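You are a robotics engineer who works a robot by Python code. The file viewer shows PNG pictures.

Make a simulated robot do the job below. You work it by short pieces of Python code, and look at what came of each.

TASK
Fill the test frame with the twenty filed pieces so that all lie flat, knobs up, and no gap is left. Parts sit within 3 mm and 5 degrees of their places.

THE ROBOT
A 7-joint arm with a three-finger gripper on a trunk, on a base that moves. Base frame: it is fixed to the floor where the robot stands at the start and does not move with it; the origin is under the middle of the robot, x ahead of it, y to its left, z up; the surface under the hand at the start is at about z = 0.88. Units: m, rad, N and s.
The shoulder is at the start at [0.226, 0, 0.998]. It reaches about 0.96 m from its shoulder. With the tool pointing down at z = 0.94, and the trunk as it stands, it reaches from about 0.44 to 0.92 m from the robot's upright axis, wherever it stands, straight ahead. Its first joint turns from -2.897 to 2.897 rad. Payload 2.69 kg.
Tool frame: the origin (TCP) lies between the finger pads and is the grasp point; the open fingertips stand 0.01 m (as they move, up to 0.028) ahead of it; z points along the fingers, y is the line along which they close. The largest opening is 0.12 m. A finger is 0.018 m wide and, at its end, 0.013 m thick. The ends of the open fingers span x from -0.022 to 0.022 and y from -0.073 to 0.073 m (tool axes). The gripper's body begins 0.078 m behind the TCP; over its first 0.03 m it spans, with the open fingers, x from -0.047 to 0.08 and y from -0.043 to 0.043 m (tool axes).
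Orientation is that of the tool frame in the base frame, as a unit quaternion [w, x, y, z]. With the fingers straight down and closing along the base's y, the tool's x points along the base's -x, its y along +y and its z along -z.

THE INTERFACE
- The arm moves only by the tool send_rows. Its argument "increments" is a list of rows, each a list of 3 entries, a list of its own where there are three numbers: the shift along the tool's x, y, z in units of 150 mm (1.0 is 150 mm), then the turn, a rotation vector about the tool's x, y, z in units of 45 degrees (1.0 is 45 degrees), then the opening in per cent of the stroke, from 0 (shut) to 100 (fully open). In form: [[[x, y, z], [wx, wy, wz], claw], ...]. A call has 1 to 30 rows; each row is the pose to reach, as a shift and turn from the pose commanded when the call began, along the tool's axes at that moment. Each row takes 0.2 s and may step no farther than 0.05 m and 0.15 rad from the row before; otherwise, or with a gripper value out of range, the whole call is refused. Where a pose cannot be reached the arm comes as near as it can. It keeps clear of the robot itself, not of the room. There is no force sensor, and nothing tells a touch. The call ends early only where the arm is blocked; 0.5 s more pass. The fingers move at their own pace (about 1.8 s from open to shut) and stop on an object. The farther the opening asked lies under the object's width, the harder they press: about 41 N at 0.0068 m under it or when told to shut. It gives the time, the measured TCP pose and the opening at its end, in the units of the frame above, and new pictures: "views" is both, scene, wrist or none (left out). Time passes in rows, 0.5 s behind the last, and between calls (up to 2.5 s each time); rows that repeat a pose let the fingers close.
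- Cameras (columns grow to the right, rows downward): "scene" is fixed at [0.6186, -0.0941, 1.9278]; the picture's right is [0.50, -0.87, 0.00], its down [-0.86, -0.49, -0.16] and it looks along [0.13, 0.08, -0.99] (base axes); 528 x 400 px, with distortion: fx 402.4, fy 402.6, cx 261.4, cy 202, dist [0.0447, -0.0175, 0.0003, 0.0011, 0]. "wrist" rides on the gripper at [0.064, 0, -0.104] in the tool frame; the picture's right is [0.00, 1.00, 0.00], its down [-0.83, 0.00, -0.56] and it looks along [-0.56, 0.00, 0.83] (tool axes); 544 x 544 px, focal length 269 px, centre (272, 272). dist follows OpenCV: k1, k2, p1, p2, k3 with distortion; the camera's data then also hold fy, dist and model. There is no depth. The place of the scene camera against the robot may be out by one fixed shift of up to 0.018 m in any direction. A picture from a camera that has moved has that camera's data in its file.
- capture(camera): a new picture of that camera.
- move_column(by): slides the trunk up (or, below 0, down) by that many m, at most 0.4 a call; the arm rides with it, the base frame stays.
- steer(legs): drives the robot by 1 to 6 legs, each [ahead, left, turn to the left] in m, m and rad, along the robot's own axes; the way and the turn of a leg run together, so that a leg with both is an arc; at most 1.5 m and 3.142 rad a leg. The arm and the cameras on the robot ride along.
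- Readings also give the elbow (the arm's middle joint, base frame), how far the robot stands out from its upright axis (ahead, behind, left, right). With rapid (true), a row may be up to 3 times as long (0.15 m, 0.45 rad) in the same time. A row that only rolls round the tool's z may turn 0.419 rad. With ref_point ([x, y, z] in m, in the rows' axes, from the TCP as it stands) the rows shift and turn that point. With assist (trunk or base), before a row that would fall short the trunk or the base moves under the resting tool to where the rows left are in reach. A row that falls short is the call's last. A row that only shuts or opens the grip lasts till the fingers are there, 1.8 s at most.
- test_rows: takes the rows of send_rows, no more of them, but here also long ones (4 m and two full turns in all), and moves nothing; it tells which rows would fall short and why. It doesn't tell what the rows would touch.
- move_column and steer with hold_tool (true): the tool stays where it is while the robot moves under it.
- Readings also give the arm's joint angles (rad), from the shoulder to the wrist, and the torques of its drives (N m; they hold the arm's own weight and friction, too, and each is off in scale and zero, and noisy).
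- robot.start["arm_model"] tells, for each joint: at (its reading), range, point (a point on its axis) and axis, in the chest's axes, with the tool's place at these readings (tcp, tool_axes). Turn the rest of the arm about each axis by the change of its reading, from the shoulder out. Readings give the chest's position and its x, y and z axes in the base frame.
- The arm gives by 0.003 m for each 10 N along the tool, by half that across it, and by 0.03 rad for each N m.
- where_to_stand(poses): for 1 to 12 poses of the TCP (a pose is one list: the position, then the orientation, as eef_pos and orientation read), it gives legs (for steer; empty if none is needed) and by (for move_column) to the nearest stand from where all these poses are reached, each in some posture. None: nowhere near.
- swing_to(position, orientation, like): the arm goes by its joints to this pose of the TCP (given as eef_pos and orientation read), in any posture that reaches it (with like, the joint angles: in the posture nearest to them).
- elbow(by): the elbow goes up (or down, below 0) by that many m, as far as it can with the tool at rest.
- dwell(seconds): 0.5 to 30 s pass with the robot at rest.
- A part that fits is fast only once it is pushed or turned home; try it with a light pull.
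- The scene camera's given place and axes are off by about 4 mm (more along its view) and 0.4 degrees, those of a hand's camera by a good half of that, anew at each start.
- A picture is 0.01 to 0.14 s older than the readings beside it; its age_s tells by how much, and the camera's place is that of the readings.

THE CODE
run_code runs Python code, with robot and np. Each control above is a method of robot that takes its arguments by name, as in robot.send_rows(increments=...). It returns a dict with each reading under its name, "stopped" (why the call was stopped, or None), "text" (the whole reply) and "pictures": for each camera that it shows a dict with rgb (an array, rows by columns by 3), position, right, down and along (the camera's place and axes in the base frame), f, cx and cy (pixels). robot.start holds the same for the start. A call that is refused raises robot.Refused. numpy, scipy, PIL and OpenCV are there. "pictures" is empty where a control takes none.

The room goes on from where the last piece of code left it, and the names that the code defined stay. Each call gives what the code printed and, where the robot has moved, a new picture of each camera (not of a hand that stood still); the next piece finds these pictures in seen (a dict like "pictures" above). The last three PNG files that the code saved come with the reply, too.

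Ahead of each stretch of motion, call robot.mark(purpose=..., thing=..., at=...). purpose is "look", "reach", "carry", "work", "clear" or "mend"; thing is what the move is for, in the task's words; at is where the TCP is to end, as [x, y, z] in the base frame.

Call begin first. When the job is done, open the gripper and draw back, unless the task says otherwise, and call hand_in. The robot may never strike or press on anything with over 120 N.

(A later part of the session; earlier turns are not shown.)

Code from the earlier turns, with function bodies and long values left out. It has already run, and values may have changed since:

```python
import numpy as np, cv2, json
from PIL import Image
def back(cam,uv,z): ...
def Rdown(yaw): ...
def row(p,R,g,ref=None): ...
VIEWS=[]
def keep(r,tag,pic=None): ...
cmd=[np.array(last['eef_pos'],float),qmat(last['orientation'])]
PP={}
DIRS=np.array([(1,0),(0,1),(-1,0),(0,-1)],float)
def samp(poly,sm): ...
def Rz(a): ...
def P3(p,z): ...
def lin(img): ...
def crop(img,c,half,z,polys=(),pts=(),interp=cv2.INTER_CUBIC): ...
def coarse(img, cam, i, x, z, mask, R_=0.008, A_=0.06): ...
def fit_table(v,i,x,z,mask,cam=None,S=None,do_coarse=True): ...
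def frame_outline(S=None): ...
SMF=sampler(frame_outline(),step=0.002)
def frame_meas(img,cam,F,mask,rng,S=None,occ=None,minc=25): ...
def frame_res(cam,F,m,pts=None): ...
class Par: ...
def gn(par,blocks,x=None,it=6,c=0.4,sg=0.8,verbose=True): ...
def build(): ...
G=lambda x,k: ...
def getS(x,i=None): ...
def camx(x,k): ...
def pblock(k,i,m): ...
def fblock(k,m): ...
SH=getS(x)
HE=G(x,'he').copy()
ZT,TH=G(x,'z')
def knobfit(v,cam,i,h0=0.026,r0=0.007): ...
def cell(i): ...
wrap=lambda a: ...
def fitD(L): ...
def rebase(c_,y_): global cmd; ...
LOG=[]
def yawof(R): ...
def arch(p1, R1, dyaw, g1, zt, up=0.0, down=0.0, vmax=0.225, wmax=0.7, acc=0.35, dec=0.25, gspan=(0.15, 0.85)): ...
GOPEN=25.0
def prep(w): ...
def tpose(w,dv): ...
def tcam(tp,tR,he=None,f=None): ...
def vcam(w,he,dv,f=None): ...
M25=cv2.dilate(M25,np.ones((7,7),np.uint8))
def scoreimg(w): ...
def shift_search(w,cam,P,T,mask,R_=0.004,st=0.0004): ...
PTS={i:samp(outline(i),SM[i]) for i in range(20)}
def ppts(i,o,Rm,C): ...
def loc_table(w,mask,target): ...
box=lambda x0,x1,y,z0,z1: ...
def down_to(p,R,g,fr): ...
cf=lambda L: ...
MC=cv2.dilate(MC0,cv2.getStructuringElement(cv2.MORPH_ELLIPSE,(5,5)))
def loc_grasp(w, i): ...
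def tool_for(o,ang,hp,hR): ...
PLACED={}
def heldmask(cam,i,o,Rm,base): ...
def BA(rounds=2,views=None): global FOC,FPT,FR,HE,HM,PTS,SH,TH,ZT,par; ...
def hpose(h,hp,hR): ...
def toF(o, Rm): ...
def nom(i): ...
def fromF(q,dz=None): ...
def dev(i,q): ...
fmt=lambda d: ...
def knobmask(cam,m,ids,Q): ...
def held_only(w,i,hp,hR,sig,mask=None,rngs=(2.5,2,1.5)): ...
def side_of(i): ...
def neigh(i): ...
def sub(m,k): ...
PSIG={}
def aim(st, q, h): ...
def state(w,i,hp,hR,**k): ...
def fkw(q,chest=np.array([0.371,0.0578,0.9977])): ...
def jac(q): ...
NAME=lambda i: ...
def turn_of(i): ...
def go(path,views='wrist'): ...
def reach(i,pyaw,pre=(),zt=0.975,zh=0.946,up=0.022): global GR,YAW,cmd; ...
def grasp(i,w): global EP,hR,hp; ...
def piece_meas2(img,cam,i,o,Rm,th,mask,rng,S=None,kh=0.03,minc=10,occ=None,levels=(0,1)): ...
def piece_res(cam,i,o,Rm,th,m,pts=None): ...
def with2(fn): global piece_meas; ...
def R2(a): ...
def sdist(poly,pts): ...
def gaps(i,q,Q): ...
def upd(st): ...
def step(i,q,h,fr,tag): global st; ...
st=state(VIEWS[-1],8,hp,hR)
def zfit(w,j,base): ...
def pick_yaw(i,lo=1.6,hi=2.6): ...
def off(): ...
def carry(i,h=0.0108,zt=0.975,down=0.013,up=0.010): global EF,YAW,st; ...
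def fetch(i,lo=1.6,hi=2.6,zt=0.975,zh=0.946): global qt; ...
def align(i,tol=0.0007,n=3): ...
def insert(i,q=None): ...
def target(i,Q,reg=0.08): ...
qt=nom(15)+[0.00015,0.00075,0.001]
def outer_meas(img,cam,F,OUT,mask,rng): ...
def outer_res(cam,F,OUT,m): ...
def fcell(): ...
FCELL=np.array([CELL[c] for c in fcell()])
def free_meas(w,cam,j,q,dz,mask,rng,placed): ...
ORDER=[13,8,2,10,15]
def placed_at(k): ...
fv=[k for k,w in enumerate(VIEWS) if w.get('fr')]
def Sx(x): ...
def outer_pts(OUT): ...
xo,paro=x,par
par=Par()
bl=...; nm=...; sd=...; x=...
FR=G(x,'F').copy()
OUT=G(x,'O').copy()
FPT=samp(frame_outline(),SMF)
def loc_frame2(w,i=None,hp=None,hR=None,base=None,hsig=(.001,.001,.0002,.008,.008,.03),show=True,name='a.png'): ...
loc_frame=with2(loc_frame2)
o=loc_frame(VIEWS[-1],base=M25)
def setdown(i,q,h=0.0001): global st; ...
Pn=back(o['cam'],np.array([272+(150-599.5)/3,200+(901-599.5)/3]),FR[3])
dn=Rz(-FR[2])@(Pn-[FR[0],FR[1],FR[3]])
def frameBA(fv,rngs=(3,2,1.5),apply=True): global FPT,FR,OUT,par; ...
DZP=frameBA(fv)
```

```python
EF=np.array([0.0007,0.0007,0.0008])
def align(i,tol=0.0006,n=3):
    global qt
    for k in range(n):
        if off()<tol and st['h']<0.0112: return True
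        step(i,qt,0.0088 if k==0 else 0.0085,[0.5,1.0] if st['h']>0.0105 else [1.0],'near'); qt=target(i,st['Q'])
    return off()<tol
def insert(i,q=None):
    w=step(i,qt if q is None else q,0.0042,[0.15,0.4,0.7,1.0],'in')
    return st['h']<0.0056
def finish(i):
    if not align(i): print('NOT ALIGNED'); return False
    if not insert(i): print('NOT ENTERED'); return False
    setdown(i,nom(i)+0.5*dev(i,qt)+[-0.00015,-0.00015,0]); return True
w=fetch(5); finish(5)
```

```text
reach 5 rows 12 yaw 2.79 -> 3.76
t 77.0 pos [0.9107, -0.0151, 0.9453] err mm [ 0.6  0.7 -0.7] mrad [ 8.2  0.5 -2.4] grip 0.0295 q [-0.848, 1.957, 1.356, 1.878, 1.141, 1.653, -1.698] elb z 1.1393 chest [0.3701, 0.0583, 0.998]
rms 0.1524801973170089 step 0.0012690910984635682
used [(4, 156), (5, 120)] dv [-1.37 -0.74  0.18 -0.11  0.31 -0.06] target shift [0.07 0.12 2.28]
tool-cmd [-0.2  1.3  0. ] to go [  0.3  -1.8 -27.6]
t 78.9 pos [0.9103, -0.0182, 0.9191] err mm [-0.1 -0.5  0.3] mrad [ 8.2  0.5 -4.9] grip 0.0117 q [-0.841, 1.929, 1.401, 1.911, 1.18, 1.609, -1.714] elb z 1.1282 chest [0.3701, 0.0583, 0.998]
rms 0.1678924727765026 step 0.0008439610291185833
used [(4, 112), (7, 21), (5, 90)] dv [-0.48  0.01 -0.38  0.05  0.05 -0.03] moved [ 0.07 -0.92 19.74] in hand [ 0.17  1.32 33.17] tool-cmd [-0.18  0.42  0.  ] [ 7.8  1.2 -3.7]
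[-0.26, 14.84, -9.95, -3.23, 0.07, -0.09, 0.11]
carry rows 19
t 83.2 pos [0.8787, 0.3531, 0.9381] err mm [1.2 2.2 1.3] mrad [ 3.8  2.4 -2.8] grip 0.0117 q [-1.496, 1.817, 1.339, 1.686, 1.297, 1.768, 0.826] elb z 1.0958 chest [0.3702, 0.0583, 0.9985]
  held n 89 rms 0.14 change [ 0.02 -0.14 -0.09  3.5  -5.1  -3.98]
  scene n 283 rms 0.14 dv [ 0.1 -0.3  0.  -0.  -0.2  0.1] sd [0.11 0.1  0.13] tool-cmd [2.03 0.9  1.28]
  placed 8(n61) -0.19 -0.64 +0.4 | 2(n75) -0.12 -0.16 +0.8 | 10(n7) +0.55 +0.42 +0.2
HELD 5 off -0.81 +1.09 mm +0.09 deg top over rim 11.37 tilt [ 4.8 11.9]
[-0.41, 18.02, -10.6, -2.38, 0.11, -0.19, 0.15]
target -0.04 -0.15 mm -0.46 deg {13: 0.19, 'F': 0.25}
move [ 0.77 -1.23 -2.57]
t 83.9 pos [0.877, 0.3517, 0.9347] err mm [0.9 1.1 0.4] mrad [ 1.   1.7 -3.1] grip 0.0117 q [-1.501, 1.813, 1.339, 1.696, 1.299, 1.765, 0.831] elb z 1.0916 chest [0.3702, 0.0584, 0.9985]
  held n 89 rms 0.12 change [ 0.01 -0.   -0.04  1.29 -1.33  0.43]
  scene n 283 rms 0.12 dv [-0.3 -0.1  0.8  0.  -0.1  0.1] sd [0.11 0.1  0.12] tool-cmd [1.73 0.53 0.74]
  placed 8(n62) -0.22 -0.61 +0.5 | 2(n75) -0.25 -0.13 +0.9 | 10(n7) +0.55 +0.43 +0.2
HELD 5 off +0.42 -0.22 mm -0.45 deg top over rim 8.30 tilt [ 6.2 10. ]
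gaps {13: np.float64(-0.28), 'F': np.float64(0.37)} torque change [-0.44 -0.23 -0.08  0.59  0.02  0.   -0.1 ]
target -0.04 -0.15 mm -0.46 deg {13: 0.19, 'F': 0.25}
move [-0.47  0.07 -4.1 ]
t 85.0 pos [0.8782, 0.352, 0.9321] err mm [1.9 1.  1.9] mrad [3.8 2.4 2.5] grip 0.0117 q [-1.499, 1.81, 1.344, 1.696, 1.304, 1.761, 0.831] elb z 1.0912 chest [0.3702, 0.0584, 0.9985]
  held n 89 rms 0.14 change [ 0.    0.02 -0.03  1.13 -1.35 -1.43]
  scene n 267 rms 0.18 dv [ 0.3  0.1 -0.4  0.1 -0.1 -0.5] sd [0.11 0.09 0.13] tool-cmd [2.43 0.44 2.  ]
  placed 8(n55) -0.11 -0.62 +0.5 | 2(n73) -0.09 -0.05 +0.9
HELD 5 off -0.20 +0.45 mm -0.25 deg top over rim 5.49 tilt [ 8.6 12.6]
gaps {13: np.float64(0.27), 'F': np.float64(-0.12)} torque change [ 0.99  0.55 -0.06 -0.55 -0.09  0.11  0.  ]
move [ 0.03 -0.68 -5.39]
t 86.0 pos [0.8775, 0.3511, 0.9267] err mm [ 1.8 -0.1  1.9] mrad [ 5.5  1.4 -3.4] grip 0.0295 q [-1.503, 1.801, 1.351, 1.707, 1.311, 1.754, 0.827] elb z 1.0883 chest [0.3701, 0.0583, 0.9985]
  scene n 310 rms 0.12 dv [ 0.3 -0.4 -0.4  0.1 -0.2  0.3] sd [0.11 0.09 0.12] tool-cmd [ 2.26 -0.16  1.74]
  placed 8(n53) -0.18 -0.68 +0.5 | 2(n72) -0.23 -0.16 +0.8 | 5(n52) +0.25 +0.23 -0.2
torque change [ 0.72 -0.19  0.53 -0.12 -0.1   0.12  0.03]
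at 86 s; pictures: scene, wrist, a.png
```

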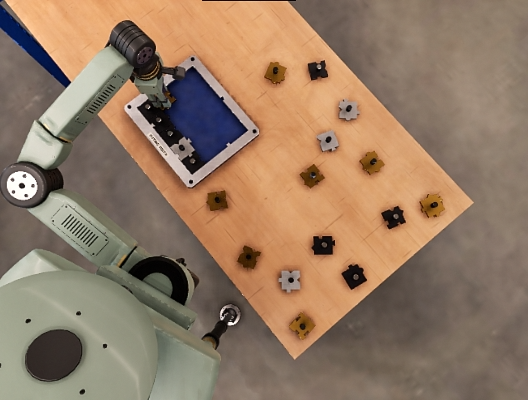

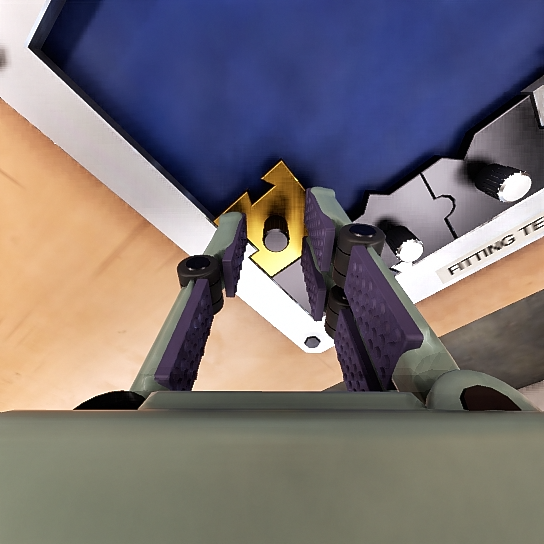

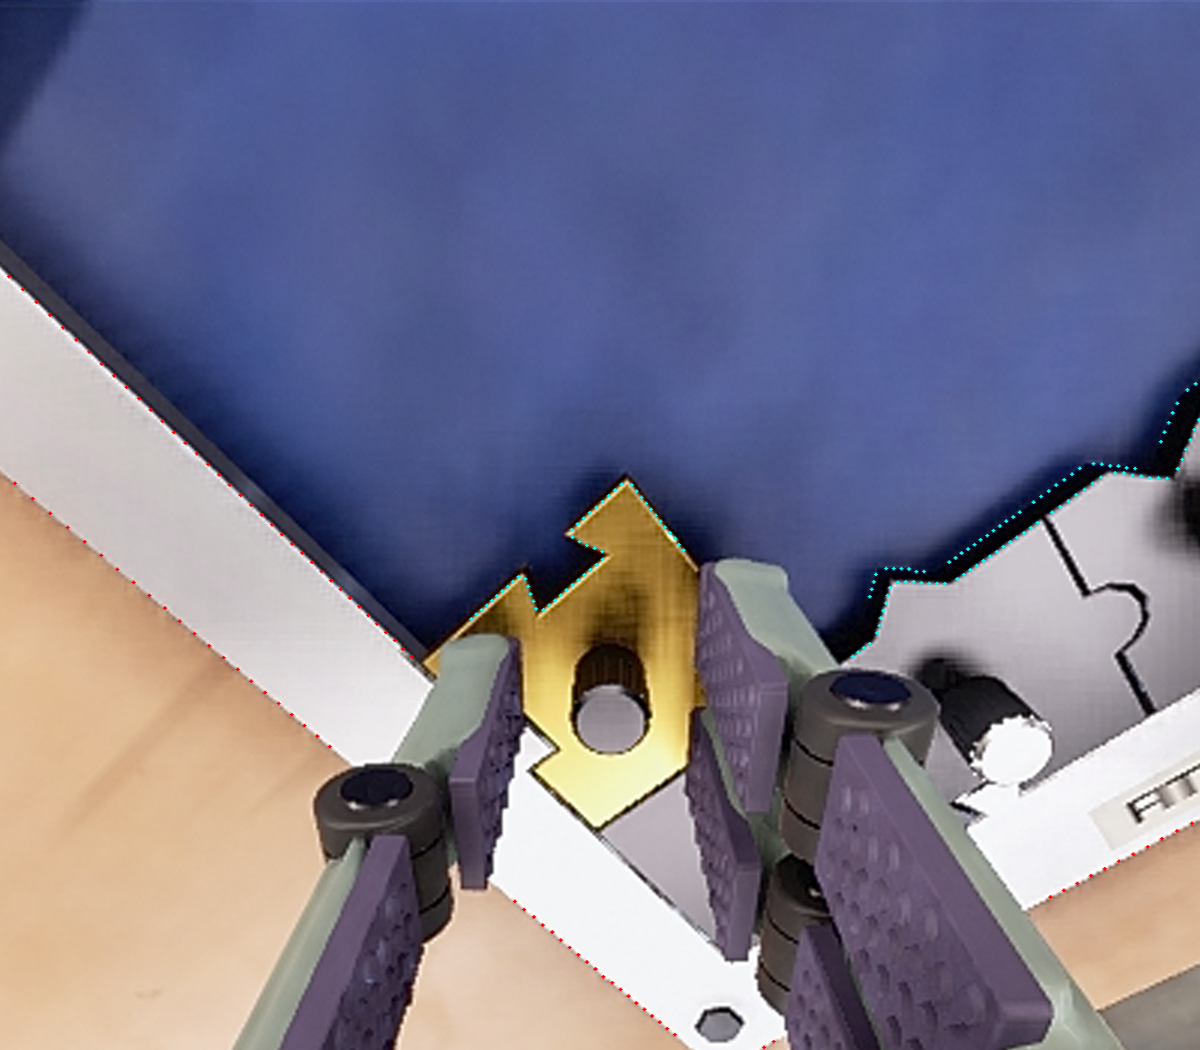

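```python
w=fetch(9,1.25,1.9); finish(9)
```

```text
reach 9 rows 17 yaw 2.08 -> 3.87
t 89.9 pos [0.7088, 0.0842, 0.9437] err mm [ 1.   2.5 -2.3] mrad [6.8 4.7 2. ] grip 0.0295 q [-1.515, 1.927, 0.979, 2.478, 0.892, 1.625, -1.817] elb z 1.1411 chest [0.3701, 0.0584, 0.9977]
rms 0.2870175840897458 step 0.00019028107192970358
used [(9, 95)] dv [-1.61  0.33  0.62  0.02  0.07  0.12] target shift [ 0.11 -0.02 -3.09]
tool-cmd [-0.5  3.1 -1.5] to go [  0.6  -2.9 -26.1]
t 91.8 pos [0.7082, 0.0808, 0.9201] err mm [-0.2  2.  -0.2] mrad [6.8 4.7 0.1] grip 0.0119 q [-1.501, 1.92, 1.049, 2.52, 0.949, 1.573, -1.838] elb z 1.1365 chest [0.3701, 0.0583, 0.9977]
rms 0.3006359787453321 step 0.0004158058760158402
used [(9, 80)] dv [-0.02 -0.05  0.06  0.03 -0.04 -0.  ] moved [ 1.57 -0.37 11.64] in hand [ 0.73  0.98 34.3 ] tool-cmd [ 0.84  2.28 -0.4 ] [6.5 4.4 0.6]
[-0.05, 10.42, -6.72, -5.05, 0.09, -0.17, 0.05]
carry rows 25
t 97.1 pos [0.8602, 0.3053, 0.9377] err mm [-0.   0.1 -0. ] mrad [ 5.1 -3.7 -2. ] grip 0.0111 q [-1.525, 1.834, 1.309, 1.84, 1.248, 1.744, 1.531] elb z 1.0985 chest [0.3702, 0.0583, 0.9982]
  held n 77 rms 0.25 change [-0.57  0.12 -0.04  0.94  2.43 -0.57]
  scene n 318 rms 0.10 dv [ 0.9  0.2  0.2 -0.1  0.1  0.2] sd [0.12 0.12 0.09] tool-cmd [ 0.98 -0.42  0.69]
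  placed 2(n65) -0.18 -0.19 +0.8 | 10(n20) +0.60 +0.35 +0.2
HELD 9 off +0.75 +0.09 mm -0.03 deg top over rim 10.49 tilt [3.3 5.7]
[-0.75, 16.2, -10.45, -2.38, 0.13, -0.17, 0.05]
target +0.59 +0.18 mm +0.02 deg {8: 0.36, 5: 0.33}
move [-0.17  0.09 -6.29]
t 98.2 pos [0.8603, 0.3048, 0.9317] err mm [-0.1 -0.5  0.3] mrad [ 5.1 -3.7 -0. ] grip 0.0111 q [-1.525, 1.827, 1.318, 1.847, 1.257, 1.735, 1.529] elb z 1.0972 chest [0.3702, 0.0583, 0.9982]
  held n 77 rms 0.26 change [-0.   -0.   -0.03  0.37  0.68  0.07]
  scene n 295 rms 0.10 dv [ 0.8  0.3  0.3 -0.  -0.1 -0.1] sd [0.12 0.13 0.09] tool-cmd [ 1.33 -0.24  0.84]
  placed 2(n61) -0.11 -0.17 +0.8 | 10(n19) +0.56 +0.37 +0.2
HELD 9 off +0.28 +0.45 mm +0.03 deg top over rim 4.38 tilt [3.4 5. ]
gaps {8: np.float64(0.76), 5: np.float64(0.02)} torque change [ 0.28  0.06  0.06 -0.06 -0.02  0.    0.06]
move [-0.13 -0.51 -4.28]
t 99.3 pos [0.8602, 0.3047, 0.9284] err mm [ 0.3 -0.9  1.2] mrad [ 3.5 -4.9  0.4] grip 0.0295 q [-1.525, 1.822, 1.323, 1.85, 1.262, 1.73, 1.527] elb z 1.0967 chest [0.3701, 0.0583, 0.9983]
  scene n 357 rms 0.13 dv [0.2 0.8 0.2 0.1 0.2 0. ] sd [0.11 0.13 0.09] tool-cmd [ 1.89 -0.42  1.47]
  placed 2(n59) -0.10 -0.19 +0.8 | 10(n18) +0.55 +0.33 +0.2 | 5(n23) +0.26 +0.19 -0.3 | 9(n57) +0.05 +0.70 +0.4
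torque change [ 0.49  0.2   0.47  0.   -0.1   0.08  0.03]
at 99 s; pictures: scene, wrist, a.png
```

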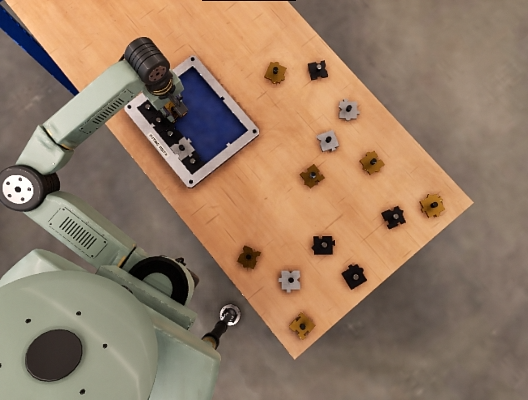

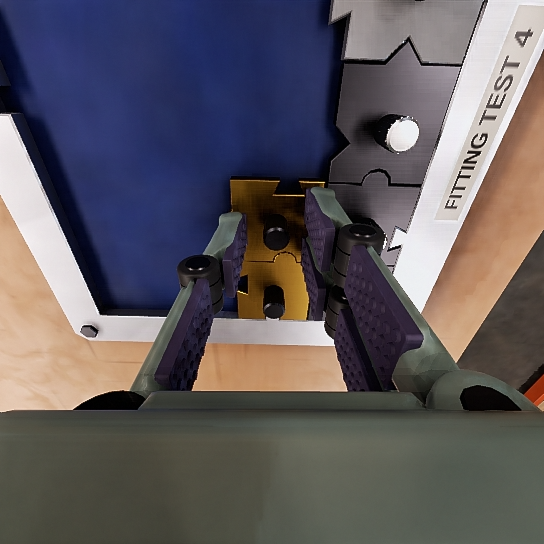

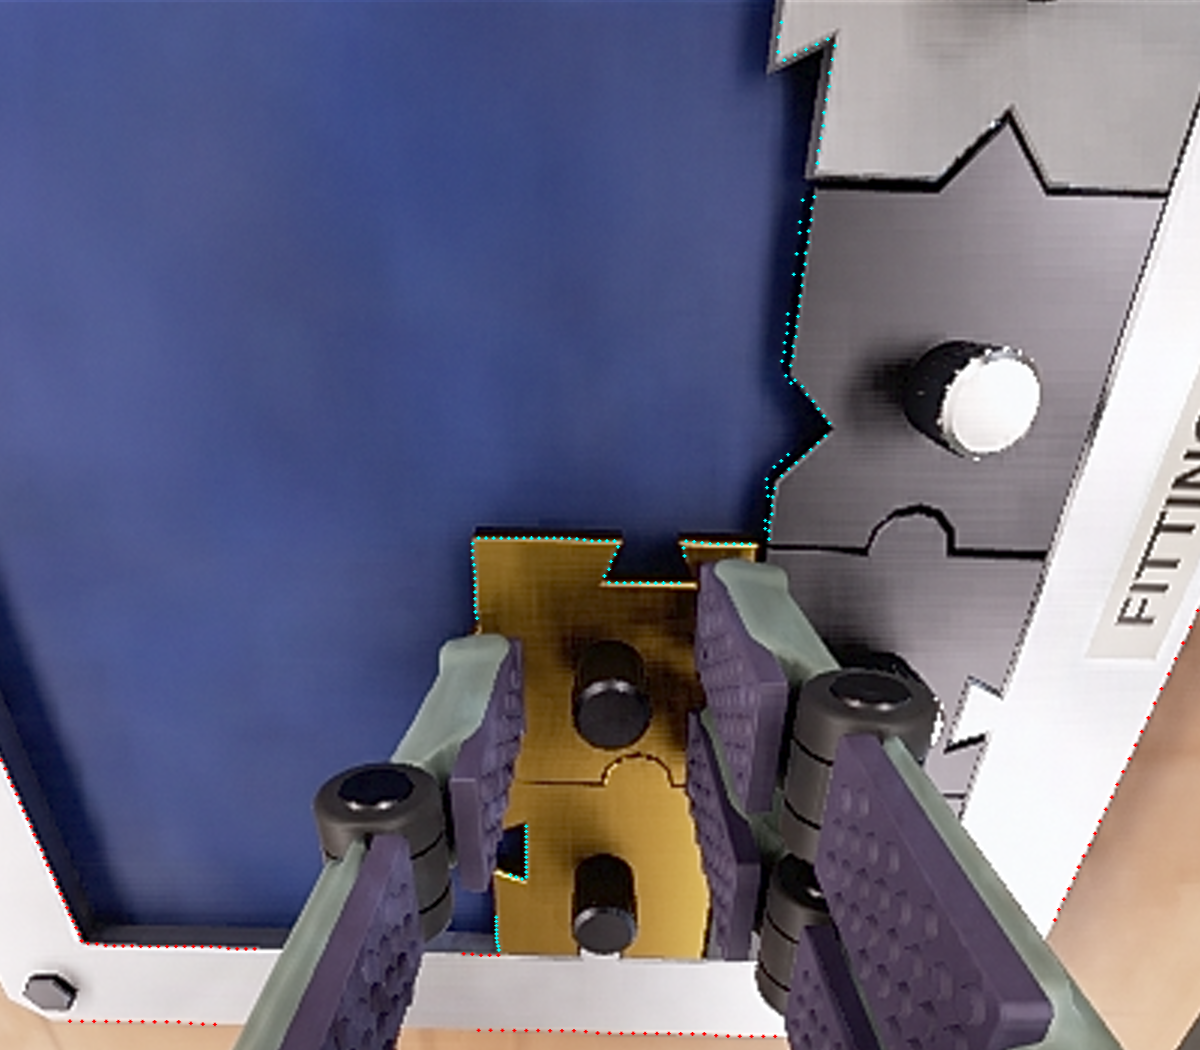

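```python
def setdown(i,q,h=0.0001):
    global st
    p1,R1=aim(st,q,h); print('move',np.round(Rz(-FR[2])@(p1-cmd[0])*1e3,2))
    r=go(down_to(p1,R1,0,[0.4,1.0])+[(p1,R1,GOPEN)]); w=prep(keep(r,'rel%d'%i)); ORDER.append(i)
    PLACED[i]=nom(i)+(dev(i,q)+dev(i,st['q']))/2; PSIG[i]=[.001,.001,.02]
    o=loc_frame(w,base=M25); upd(o); w['Q']=o['Q']
    for j in PLACED: PSIG[j]=[.00025,.00025,.006]
    print('torque change',np.round(np.array(LOG[-1][5])-LOG[-3][5],2))
    return w,o
def finish(i,bias=(-0.0003,-0.0003)):
    if not align(i): print('NOT ALIGNED'); return False
    if not insert(i): print('NOT ENTERED'); return False
    setdown(i,nom(i)+0.3*dev(i,qt)+[bias[0],bias[1],0]); return True
w=fetch(11,1.8,2.7); finish(11)
```

```text
reach 11 rows 22 yaw 1.24 -> 0.44
t 104.2 pos [0.9759, -0.4192, 0.9437] err mm [-2.6 -1.2 -2.3] mrad [-0.9  3.9 -3.3] grip 0.0295 q [0.541, 1.861, 1.705, 0.426, 1.325, 1.782, 1.733] elb z 1.0949 chest [0.3701, 0.0583, 0.998]
rms 0.16727667146139483 step 0.003517601848763284
used [(11, 93), (12, 155)] dv [-0.62 -0.03 -0.41  0.01 -0.2  -0.02] target shift [ 0.1  -0.03  2.39]
tool-cmd [-2.8 -1.3 -2.7] to go [  2.7   3.1 -24.9]
t 106.3 pos [0.9805, -0.4152, 0.919] err mm [-0.7 -0.2 -2.5] mrad [-0.9  3.9 -1.4] grip 0.0123 q [0.482, 1.836, 1.7, 0.534, 1.323, 1.735, 1.688] elb z 1.0896 chest [0.3701, 0.0583, 0.998]
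rms 0.17775508119837224 step 0.0011223046535625977
used [(12, 116), (11, 87)] dv [-0.38 -0.54 -0.14  0.15  0.04  0.16] moved [  0.68  -0.28 -15.3 ] in hand [ 1.48  0.7  33.23] tool-cmd [-1.34 -0.6  -2.63] [-1.2  3.3 -0.7]
[-0.42, 26.72, -5.31, -1.38, 0.05, -0.18, 0.05]
carry rows 23
t 111.4 pos [0.8437, 0.2618, 0.9381] err mm [ 1.2 -0.2  1.3] mrad [ 4.4  4.6 -5.5] grip 0.0123 q [-1.532, 1.857, 1.283, 1.96, 1.197, 1.721, 0.391] elb z 1.109 chest [0.3703, 0.0583, 0.9976]
  held n 86 rms 0.15 change [-0.06  0.19  0.05  0.02  0.87 30.28]
  scene n 366 rms 0.12 dv [-0.2 -0.2 -0.2 -0.2 -0.2 -0.1] sd [0.1  0.1  0.07] tool-cmd [ 1.91 -0.02  0.78]
  placed 10(n41) +0.55 +0.35 +0.1 | 15(n62) +0.38 -0.26 -0.0 | 5(n49) +0.16 +0.23 -0.0 | 9(n37) +0.11 +0.78 +0.6
HELD 11 off +0.06 +1.12 mm -2.04 deg top over rim 10.66 tilt [4.6 6.1]
[-0.63, 14.89, -10.32, -2.81, 0.11, -0.14, 0.13]
target +0.26 +0.87 mm -0.03 deg {9: 0.32, 2: 0.67}
move [ 0.22 -0.29 -1.86]
t 112.2 pos [0.841, 0.2622, 0.9351] err mm [-1.2  0.3  0.1] mrad [ 4.3  4.7 -7.6] grip 0.0123 q [-1.536, 1.859, 1.288, 1.967, 1.196, 1.714, 0.354] elb z 1.107 chest [0.3702, 0.0583, 0.9976]
  held n 86 rms 0.12 change [ 0.01  0.05  0.04 -0.52  0.26  0.5 ]
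  scene n 356 rms 0.10 dv [ 0.4 -0.9  0.3 -0.1 -0.2  0.2] sd [0.1  0.1  0.07] tool-cmd [ 1.19 -0.12  0.68]
  placed 10(n39) +0.52 +0.37 -0.0 | 15(n62) +0.36 -0.24 -0.1 | 5(n49) +0.09 +0.26 +0.0 | 9(n40) +0.16 +0.82 +0.6
HELD 11 off +0.67 +0.22 mm -0.08 deg top over rim 8.67 tilt [3.4 6.2]
gaps {9: np.float64(-0.43), 2: np.float64(-0.06)} torque change [ 0.38  0.33 -0.08 -0.4  -0.11  0.05 -0.01]
target +0.32 +0.92 mm -0.02 deg {9: 0.32, 2: 0.67}
move [-0.35  0.7  -0.17]
t 112.8 pos [0.8442, 0.2629, 0.9364] err mm [1.3 1.  1.6] mrad [ 4.3  4.7 -5.9] grip 0.0123 q [-1.534, 1.859, 1.288, 1.962, 1.196, 1.714, 0.356] elb z 1.1102 chest [0.3702, 0.0584, 0.9976]
  held n 86 rms 0.14 change [-0.02 -0.01  0.03 -0.52  0.05 -0.03]
  scene n 359 rms 0.12 dv [ 0.1 -1.  -0.3 -0.4 -0.2 -0.2] sd [0.1  0.1  0.07] tool-cmd [1.51 0.37 1.65]
  placed 10(n40) +0.56 +0.41 -0.0 | 15(n62) +0.37 -0.17 -0.1 | 5(n49) +0.09 +0.25 +0.1 | 9(n37) +0.14 +0.83 +0.6
HELD 11 off -0.27 +1.02 mm -0.02 deg top over rim 9.44 tilt [2.8 7. ]
gaps {9: np.float64(-0.07), 2: np.float64(1.14)} torque change [ 0.39  0.44  0.36 -0.04 -0.01  0.07  0.02]
target +0.30 +0.93 mm -0.03 deg {9: 0.32, 2: 0.69}
move [ 0.57 -0.08 -5.24]
t 113.8 pos [0.8429, 0.26, 0.9298] err mm [ 0.2 -1.4  0.2] mrad [ 5.3  2.  -8.3] grip 0.0123 q [-1.534, 1.854, 1.297, 1.972, 1.204, 1.707, 0.351] elb z 1.1062 chest [0.3702, 0.0584, 0.9976]
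  held n 86 rms 0.11 change [-0.02 -0.04  0.03 -0.12 -0.11  0.88]
  scene n 345 rms 0.11 dv [-0.   0.5  0.5 -0.  -0.1  0.2] sd [0.1  0.1  0.07] tool-cmd [ 1.48 -0.29  1.06]
  placed 10(n35) +0.50 +0.34 +0.0 | 15(n61) +0.35 -0.25 -0.1 | 5(n49) +0.14 +0.24 +0.0 | 9(n39) +0.22 +0.83 +0.6
HELD 11 off +0.85 +1.18 mm -0.16 deg top over rim 3.57 tilt [4.  5.8]
gaps {9: np.float64(-0.09), 2: np.float64(0.52)} torque change [-0.55 -0.32 -0.04  0.42  0.11 -0.17 -0.09]
move [-1.06 -1.2  -3.47]
t 114.9 pos [0.8431, 0.2625, 0.9278] err mm [ 1.2 -0.4  1.7] mrad [ 6.1  3.9 -3.8] grip 0.0305 q [-1.538, 1.848, 1.302, 1.976, 1.21, 1.702, 0.349] elb z 1.1062 chest [0.3701, 0.0583, 0.9976]
  scene n 388 rms 0.11 dv [ 0.3 -0.5 -0.1 -0.5  0.  -0.3] sd [0.1  0.1  0.07] tool-cmd [ 2.   -0.89  1.49]
  placed 10(n30) +0.55 +0.38 +0.0 | 15(n60) +0.38 -0.14 -0.1 | 5(n49) +0.12 +0.23 +0.1 | 9(n40) +0.26 +0.69 +0.5 | 11(n52) -0.10 +0.41 +0.1
torque change [-0.52 -0.57  0.34  0.43  0.03 -0.09 -0.04]
at 115 s; pictures: scene, wrist, a.png
```

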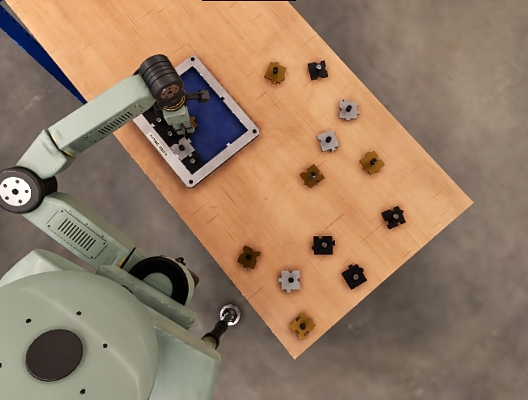

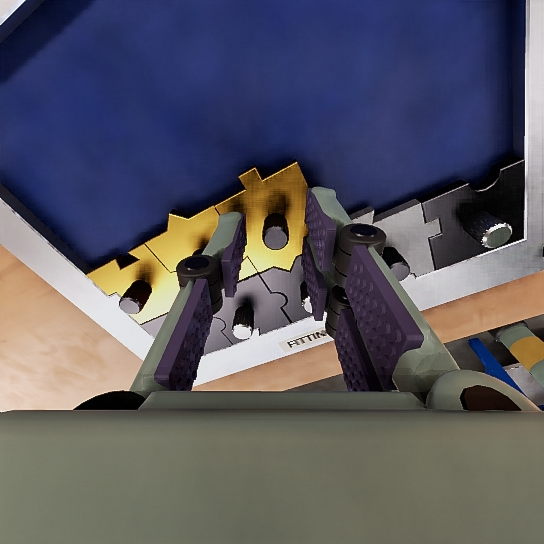

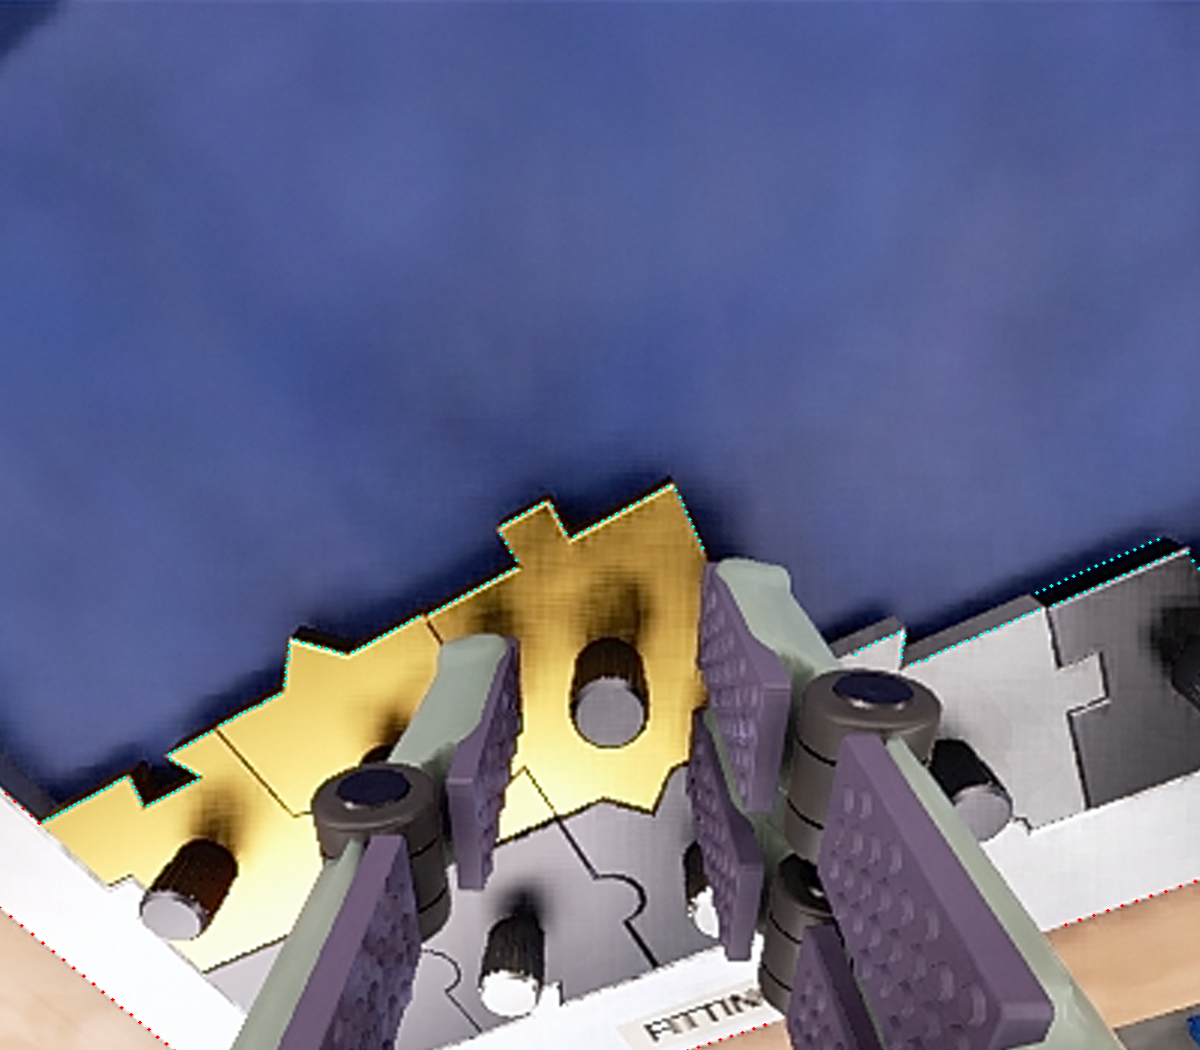

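```python
def step(i,q,h,fr,tag,gain=(0.78,0.92,1.0)):
    global st
    d=q-st['q']; d[2]=wrap(d[2])
    p1,R1=aim(st,st['q']+d*gain,h); print('move',np.round(Rz(-FR[2])@(p1-cmd[0])*1e3,2))
    r=go(down_to(p1,R1,0,fr)); w=prep(keep(r,'%s%d'%(tag,i)))
    st=state(w,i,st['hp'],st['hR'],hsig=(.0005,.0005,.00015,.003,.003,.02))
    print('  gaps',{k:round(float(g_)*1e3,2) for k,g_ in gaps(i,st['q'],st['Q']).items()},'torque change',np.round(np.array(LOG[-1][5])-LOG[-2][5],2))
    return w
w=fetch(7,1.3,1.7); finish(7)
```

```text
reach 7 rows 20 yaw 2.26 -> 4.38
t 119.4 pos [0.8908, -0.1058, 0.9451] err mm [-1.  -1.6 -0.9] mrad [ 1.6  1.2 -3. ] grip 0.0305 q [-0.63, 1.941, 1.356, 1.861, 1.154, 1.66, -2.525] elb z 1.1372 chest [0.3713, 0.057, 0.9975]
rms 0.26314000912947993 step 0.0010302931168204186
used [(4, 161), (7, 95)] dv [-0.6   0.26  0.31  0.15 -0.42  0.06] target shift [-0.07  0.03 -0.24]
tool-cmd [-1.5 -1.1 -0.2] to go [ -0.1   1.3 -27.4]
t 121.5 pos [0.8904, -0.1021, 0.9171] err mm [-1.4  0.8 -1.9] mrad [ 1.6  1.2 -3. ] grip 0.0124 q [-0.641, 1.911, 1.4, 1.902, 1.194, 1.618, -2.534] elb z 1.1245 chest [0.3714, 0.0569, 0.9975]
rms 0.2630009073112323 step 0.0010561683315117476
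used [(4, 122), (7, 65)] dv [-0.56 -0.55  0.39  0.08 -0.24 -0.2 ] moved [ -1.24   0.64 -11.28] in hand [-1.27  0.75 32.  ] tool-cmd [-1.76  0.87 -1.36] [ 2.3  0.6 -2.8]
[-0.05, 15.31, -9.74, -3.15, 0.06, -0.05, 0.13]
carry rows 28
t 127.4 pos [0.8265, 0.217, 0.9366] err mm [0.6 1.9 1. ] mrad [3.2 2.4 1.3] grip 0.012 q [-1.511, 1.843, 1.234, 2.075, 1.168, 1.723, 1.197] elb z 1.1039 chest [0.3705, 0.0584, 0.9968]
  held n 66 rms 0.24 change [ 0.05 -0.04  0.01  1.45 -1.52 -2.37]
  scene n 422 rms 0.09 dv [ 0.1 -0.6 -0.3  0.2 -0.2 -0. ] sd [0.09 0.07 0.1 ] tool-cmd [1.53 0.53 0.85]
  placed 15(n51) +0.41 -0.36 -0.1 | 5(n44) +0.17 +0.38 +0.0 | 9(n13) +0.26 +0.75 +0.5
HELD 7 off -1.22 -0.10 mm +0.16 deg top over rim 10.82 tilt [5.  3.9]
[0.09, 14.05, -9.45, -3.38, 0.06, -0.18, 0.04]
target +0.47 +0.44 mm +0.05 deg {10: 0.33, 11: 0.4}
move [ 1.32  0.5  -2.02]
t 128.2 pos [0.8262, 0.2145, 0.9335] err mm [ 0.3  0.8 -0.1] mrad [3.2 2.4 5.9] grip 0.012 q [-1.51, 1.841, 1.239, 2.08, 1.171, 1.719, 1.19] elb z 1.1048 chest [0.3705, 0.0583, 0.9968]
  held n 66 rms 0.23 change [-0.01 -0.01  0.01  0.21 -0.22  0.33]
  scene n 408 rms 0.09 dv [ 0.7 -0.3  0.2  0.1 -0.1 -0.6] sd [0.1  0.07 0.1 ] tool-cmd [1.47 0.19 0.25]
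  placed 15(n48) +0.46 -0.44 -0.0 | 5(n41) +0.18 +0.38 +0.1 | 9(n13) +0.26 +0.86 +0.4
HELD 7 off +0.42 +0.51 mm +0.18 deg top over rim 8.19 tilt [5.8 2.6]
  gaps {10: 0.29, 11: 0.42} torque change [-0.36 -0.32 -0.02  0.35  0.06  0.    0.06]
target +0.47 +0.44 mm +0.05 deg {10: 0.33, 11: 0.4}
move [ 0.04 -0.06 -3.99]
t 129.5 pos [0.8265, 0.2145, 0.9299] err mm [0.6 0.8 0.3] mrad [ 2.   4.  -7.5] grip 0.012 q [-1.51, 1.836, 1.244, 2.087, 1.176, 1.716, 1.197] elb z 1.1035 chest [0.3705, 0.0583, 0.9968]
  held n 66 rms 0.27 change [ 0.    0.08 -0.04  0.12 -0.    1.4 ]
  scene n 384 rms 0.10 dv [-0.1 -0.1  0.3  0.2 -0.3  0.7] sd [0.09 0.07 0.09] tool-cmd [ 0.95 -0.14  0.48]
  placed 15(n47) +0.38 -0.40 -0.1 | 5(n35) +0.23 +0.50 +0.0 | 9(n14) +0.25 +0.97 +0.4
HELD 7 off +1.01 -0.03 mm -0.49 deg top over rim 4.47 tilt [4.3 3.6]
  gaps {10: -0.16, 11: 0.09} torque change [ 0.08 -0.15 -0.05  0.08 -0.01  0.04 -0.08]
move [-1.17 -0.12 -4.37]
t 130.5 pos [0.8268, 0.2161, 0.9263] err mm [0.6 1.3 1.1] mrad [ 3.2  2.4 -3.6] grip 0.03 q [-1.511, 1.831, 1.253, 2.089, 1.185, 1.71, 1.19] elb z 1.0989 chest [0.3704, 0.0583, 0.9968]
  scene n 419 rms 0.10 dv [ 0.5 -0.4 -0.9 -0.1  0.  -0.5] sd [0.09 0.06 0.09] tool-cmd [1.03 0.03 0.55]
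  placed 15(n43) +0.41 -0.38 -0.1 | 5(n31) +0.14 +0.36 +0.1 | 9(n39) +0.23 +0.83 +0.5 | 7(n38) -0.04 -0.50 +0.2
torque change [-0.09  0.64  0.22 -0.05 -0.06  0.1   0.  ]
at 131 s; pictures: scene, wrist, a.png
```

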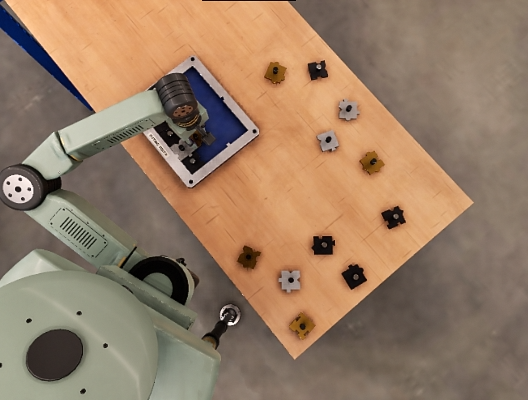

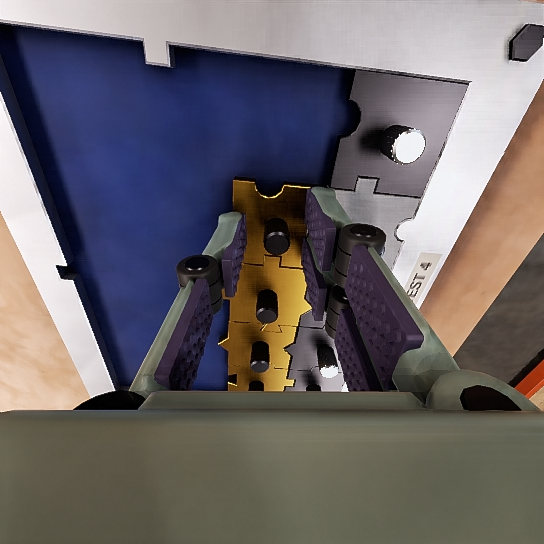

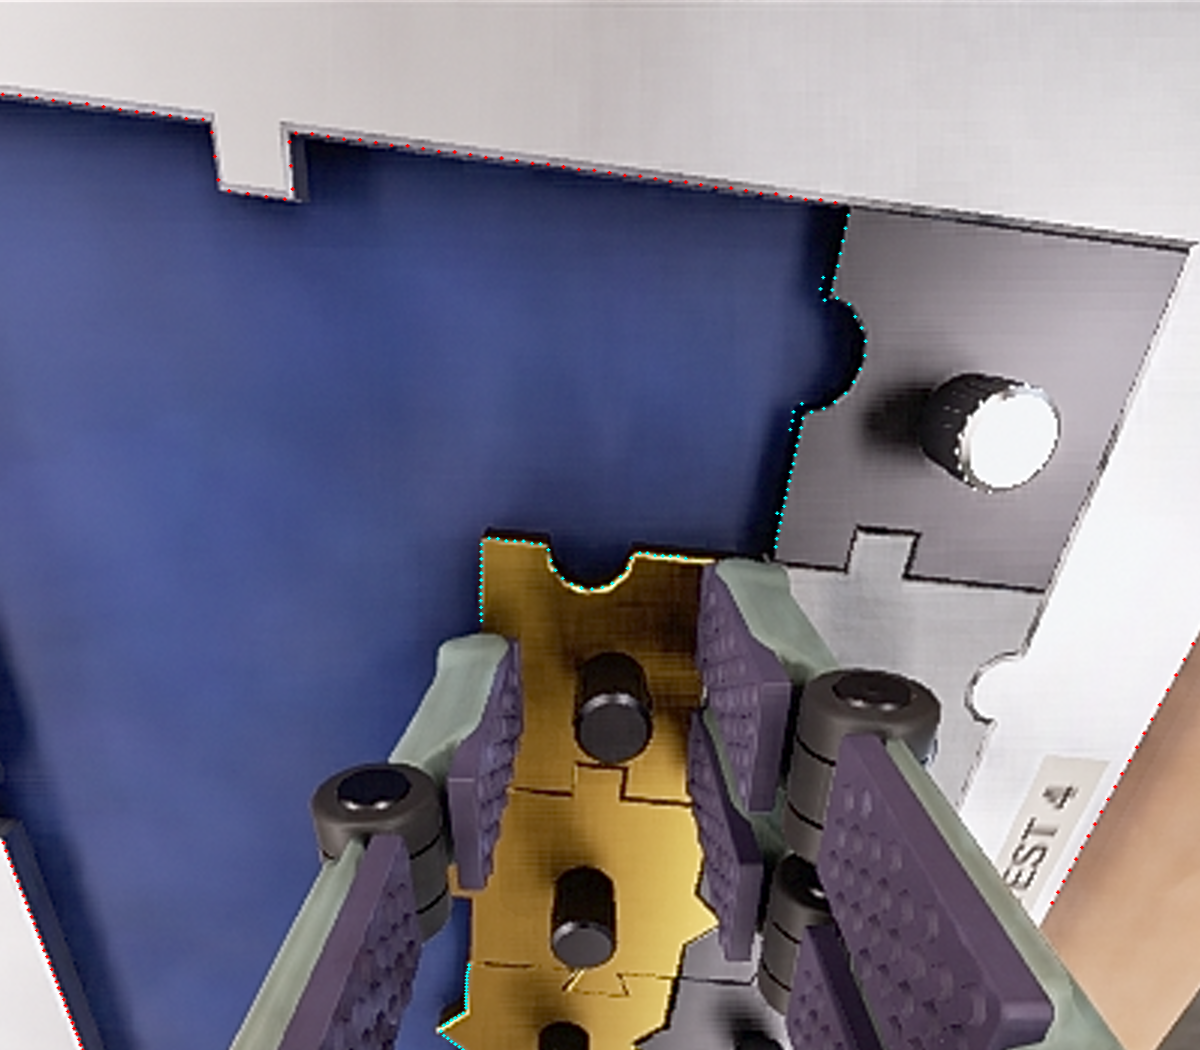

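```python
def loosen(i):
    for j in neigh(i):
        if j in PLACED: PSIG[j]=[.0005,.0005,.01]
loosen(7)
def cycle(i,lo=1.7,hi=2.6,**k):
    fetch(i,lo,hi); ok=finish(i,**k)
    if ok: loosen(i)
    return ok
cycle(0,2.5,3.1,bias=(-0.0001,-0.0002))
```

```text
reach 0 rows 12 yaw 1.31 -> 0.33
t 133.4 pos [1.1013, 0.1247, 0.946] err mm [ 0.5 -0.9  0. ] mrad [ 0.3 -2.  -0. ] grip 0.03 q [-0.639, 1.822, 1.438, 1.038, 1.419, 1.81, 2.386] elb z 1.0922 chest [0.3704, 0.0583, 0.9968]
rms 0.1388942631539048 step 0.00022519161426893695
used [(0, 94), (1, 124)] dv [ 0.35  0.28 -0.65  0.11  0.11 -0.13] target shift [-0.08 -0.16 -0.14]
tool-cmd [ 1.2 -1.5 -0.9] to go [ -2.9   0.9 -26.7]
t 135.4 pos [1.0977, 0.1257, 0.9193] err mm [-0.2 -0.8 -0.4] mrad [ 0.3 -2.  -0. ] grip 0.0115 q [-0.67, 1.787, 1.45, 1.103, 1.431, 1.773, 2.36] elb z 1.0793 chest [0.3704, 0.0583, 0.9968]
rms 0.21128831724235972 step 0.0030601961505152264
used [(1, 117), (0, 75)] dv [ 0.5  -0.31 -0.84  0.34  0.31  0.04] moved [-0.43  0.49 -1.32] in hand [ 0.16  1.09 33.65] tool-cmd [ 0.69 -0.81 -0.43] [ 1.2 -1.6 -0. ]
[-0.23, 23.18, -8.95, -0.74, 0.03, -0.13, 0.07]
carry rows 25
t 140.7 pos [0.8086, 0.1709, 0.9385] err mm [ 0.4 -0.9  1.2] mrad [ 2.3  3.8 -5.8] grip 0.0115 q [-1.501, 1.901, 1.22, 2.178, 1.1, 1.656, -0.588] elb z 1.1293 chest [0.3701, 0.059, 0.9996]
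  held n 69 rms 0.25 change [-0.02  0.21  0.04  0.68 -3.46 -2.  ]
  scene n 232 rms 0.11 dv [-0.1  0.3 -0.6 -0.  -0.   0.1] sd [0.15 0.11 0.21] tool-cmd [0.48 0.22 0.89]
  placed 9(n13) +0.23 +0.77 +0.4 | 11(n43) -0.18 +0.08 -0.3 | 7(n43) -0.15 -0.37 +0.3
HELD 0 off +0.59 -1.16 mm -0.16 deg top over rim 10.82 tilt [2.1 5.9]
[-0.87, 12.17, -8.98, -3.75, 0.15, -0.16, 0.13]
target +0.23 -0.04 mm +0.30 deg {'F': 0.13, 7: 0.28, 15: 0.27}
move [-0.28  1.02 -2.02]
t 141.3 pos [0.8087, 0.1723, 0.9366] err mm [-0.6  0.6  1.3] mrad [ 4.3  3.7 -4. ] grip 0.0115 q [-1.497, 1.901, 1.227, 2.175, 1.105, 1.653, -0.595] elb z 1.1318 chest [0.3701, 0.059, 0.9996]
  held n 69 rms 0.30 change [ 0.01  0.01  0.01  0.02 -0.4  -1.06]
  scene n 226 rms 0.12 dv [ 0.4  0.1 -0.4 -0.1 -0.   0. ] sd [0.15 0.11 0.21] tool-cmd [1.23 0.44 0.94]
  placed 9(n13) +0.23 +0.73 +0.4 | 11(n43) -0.25 +0.06 -0.3 | 7(n39) -0.11 -0.35 +0.3
HELD 0 off -0.18 +0.50 mm +0.47 deg top over rim 8.83 tilt [2.7 6.6]
  gaps {'F': 0.47, 7: -0.25, 15: 0.03} torque change [ 0.55  0.23 -0.24  0.11 -0.02 -0.04  0.02]
target +0.24 -0.05 mm +0.28 deg {'F': 0.13, 7: 0.28, 15: 0.27}
move [ 0.32 -0.5  -0.33]
t 141.9 pos [0.808, 0.1716, 0.9345] err mm [-0.7  0.  -0.4] mrad [ 2.3  3.8 -0.6] grip 0.0115 q [-1.497, 1.901, 1.227, 2.18, 1.105, 1.651, -0.597] elb z 1.1318 chest [0.3701, 0.059, 0.9996]
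  held n 69 rms 0.17 change [-0.02  0.01  0.01 -0.05 -0.49  0.42]
  scene n 223 rms 0.10 dv [ 0.3 -0.7  0.1 -0.  -0.  -0.1] sd [0.14 0.11 0.21] tool-cmd [0.9  0.07 0.36]
  placed 9(n11) +0.23 +0.67 +0.3 | 11(n43) -0.11 +0.00 -0.3 | 7(n40) -0.07 -0.39 +0.3
HELD 0 off +0.65 -0.18 mm +0.43 deg top over rim 7.91 tilt [1.5 6.5]
  gaps {'F': -0.35, 7: 0.33, 15: -0.04} torque change [ 0.29  0.82 -0.29 -0.54 -0.14  0.17 -0.03]
target +0.24 -0.07 mm +0.28 deg {'F': 0.13, 7: 0.27, 15: 0.27}
move [-0.32  0.1  -3.71]
t 143.0 pos [0.8082, 0.1711, 0.9307] err mm [-0.7 -0.7 -0.5] mrad [4.3 3.7 2. ] grip 0.0115 q [-1.497, 1.895, 1.237, 2.183, 1.114, 1.646, -0.599] elb z 1.1246 chest [0.3701, 0.059, 0.9996]
  held n 70 rms 0.21 change [-0.    0.06 -0.03 -0.36 -0.13  0.4 ]
  scene n 221 rms 0.11 dv [-0.1  0.2  0.1 -0.1  0.1 -0.1] sd [0.15 0.11 0.21] tool-cmd [ 0.96 -0.08 -0.33]
  placed 9(n9) +0.23 +0.67 +0.3 | 11(n43) -0.22 +0.01 -0.3 | 7(n40) -0.04 -0.35 +0.3
HELD 0 off +0.43 +0.05 mm +0.41 deg top over rim 3.54 tilt [3.5 6.3]
  gaps {'F': -0.11, 7: 0.27, 15: 0.23} torque change [ 0.01 -0.54  0.3   0.68  0.13 -0.17 -0.06]
move [-0.46 -0.26 -3.44]
t 144.1 pos [0.8082, 0.173, 0.9274] err mm [-0.6  0.6 -0.4] mrad [ 2.2  1.8 -2.2] grip 0.0293 q [-1.503, 1.89, 1.241, 2.189, 1.122, 1.642, -0.588] elb z 1.1223 chest [0.37, 0.059, 0.9996]
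  scene n 239 rms 0.12 dv [ 0.3  0.5 -0.3 -0.  -0.  -0.1] sd [0.15 0.11 0.2 ] tool-cmd [0.26 1.1  0.02]
  placed 9(n8) +0.23 +0.68 +0.4 | 11(n43) -0.22 +0.05 -0.3 | 7(n40) -0.10 -0.36 +0.2 | 0(n26) -0.35 -0.51 +0.2
torque change [-0.13 -0.61  0.64  0.65  0.07 -0.12 -0.03]
at 144 s; pictures: scene, wrist, a.png
```

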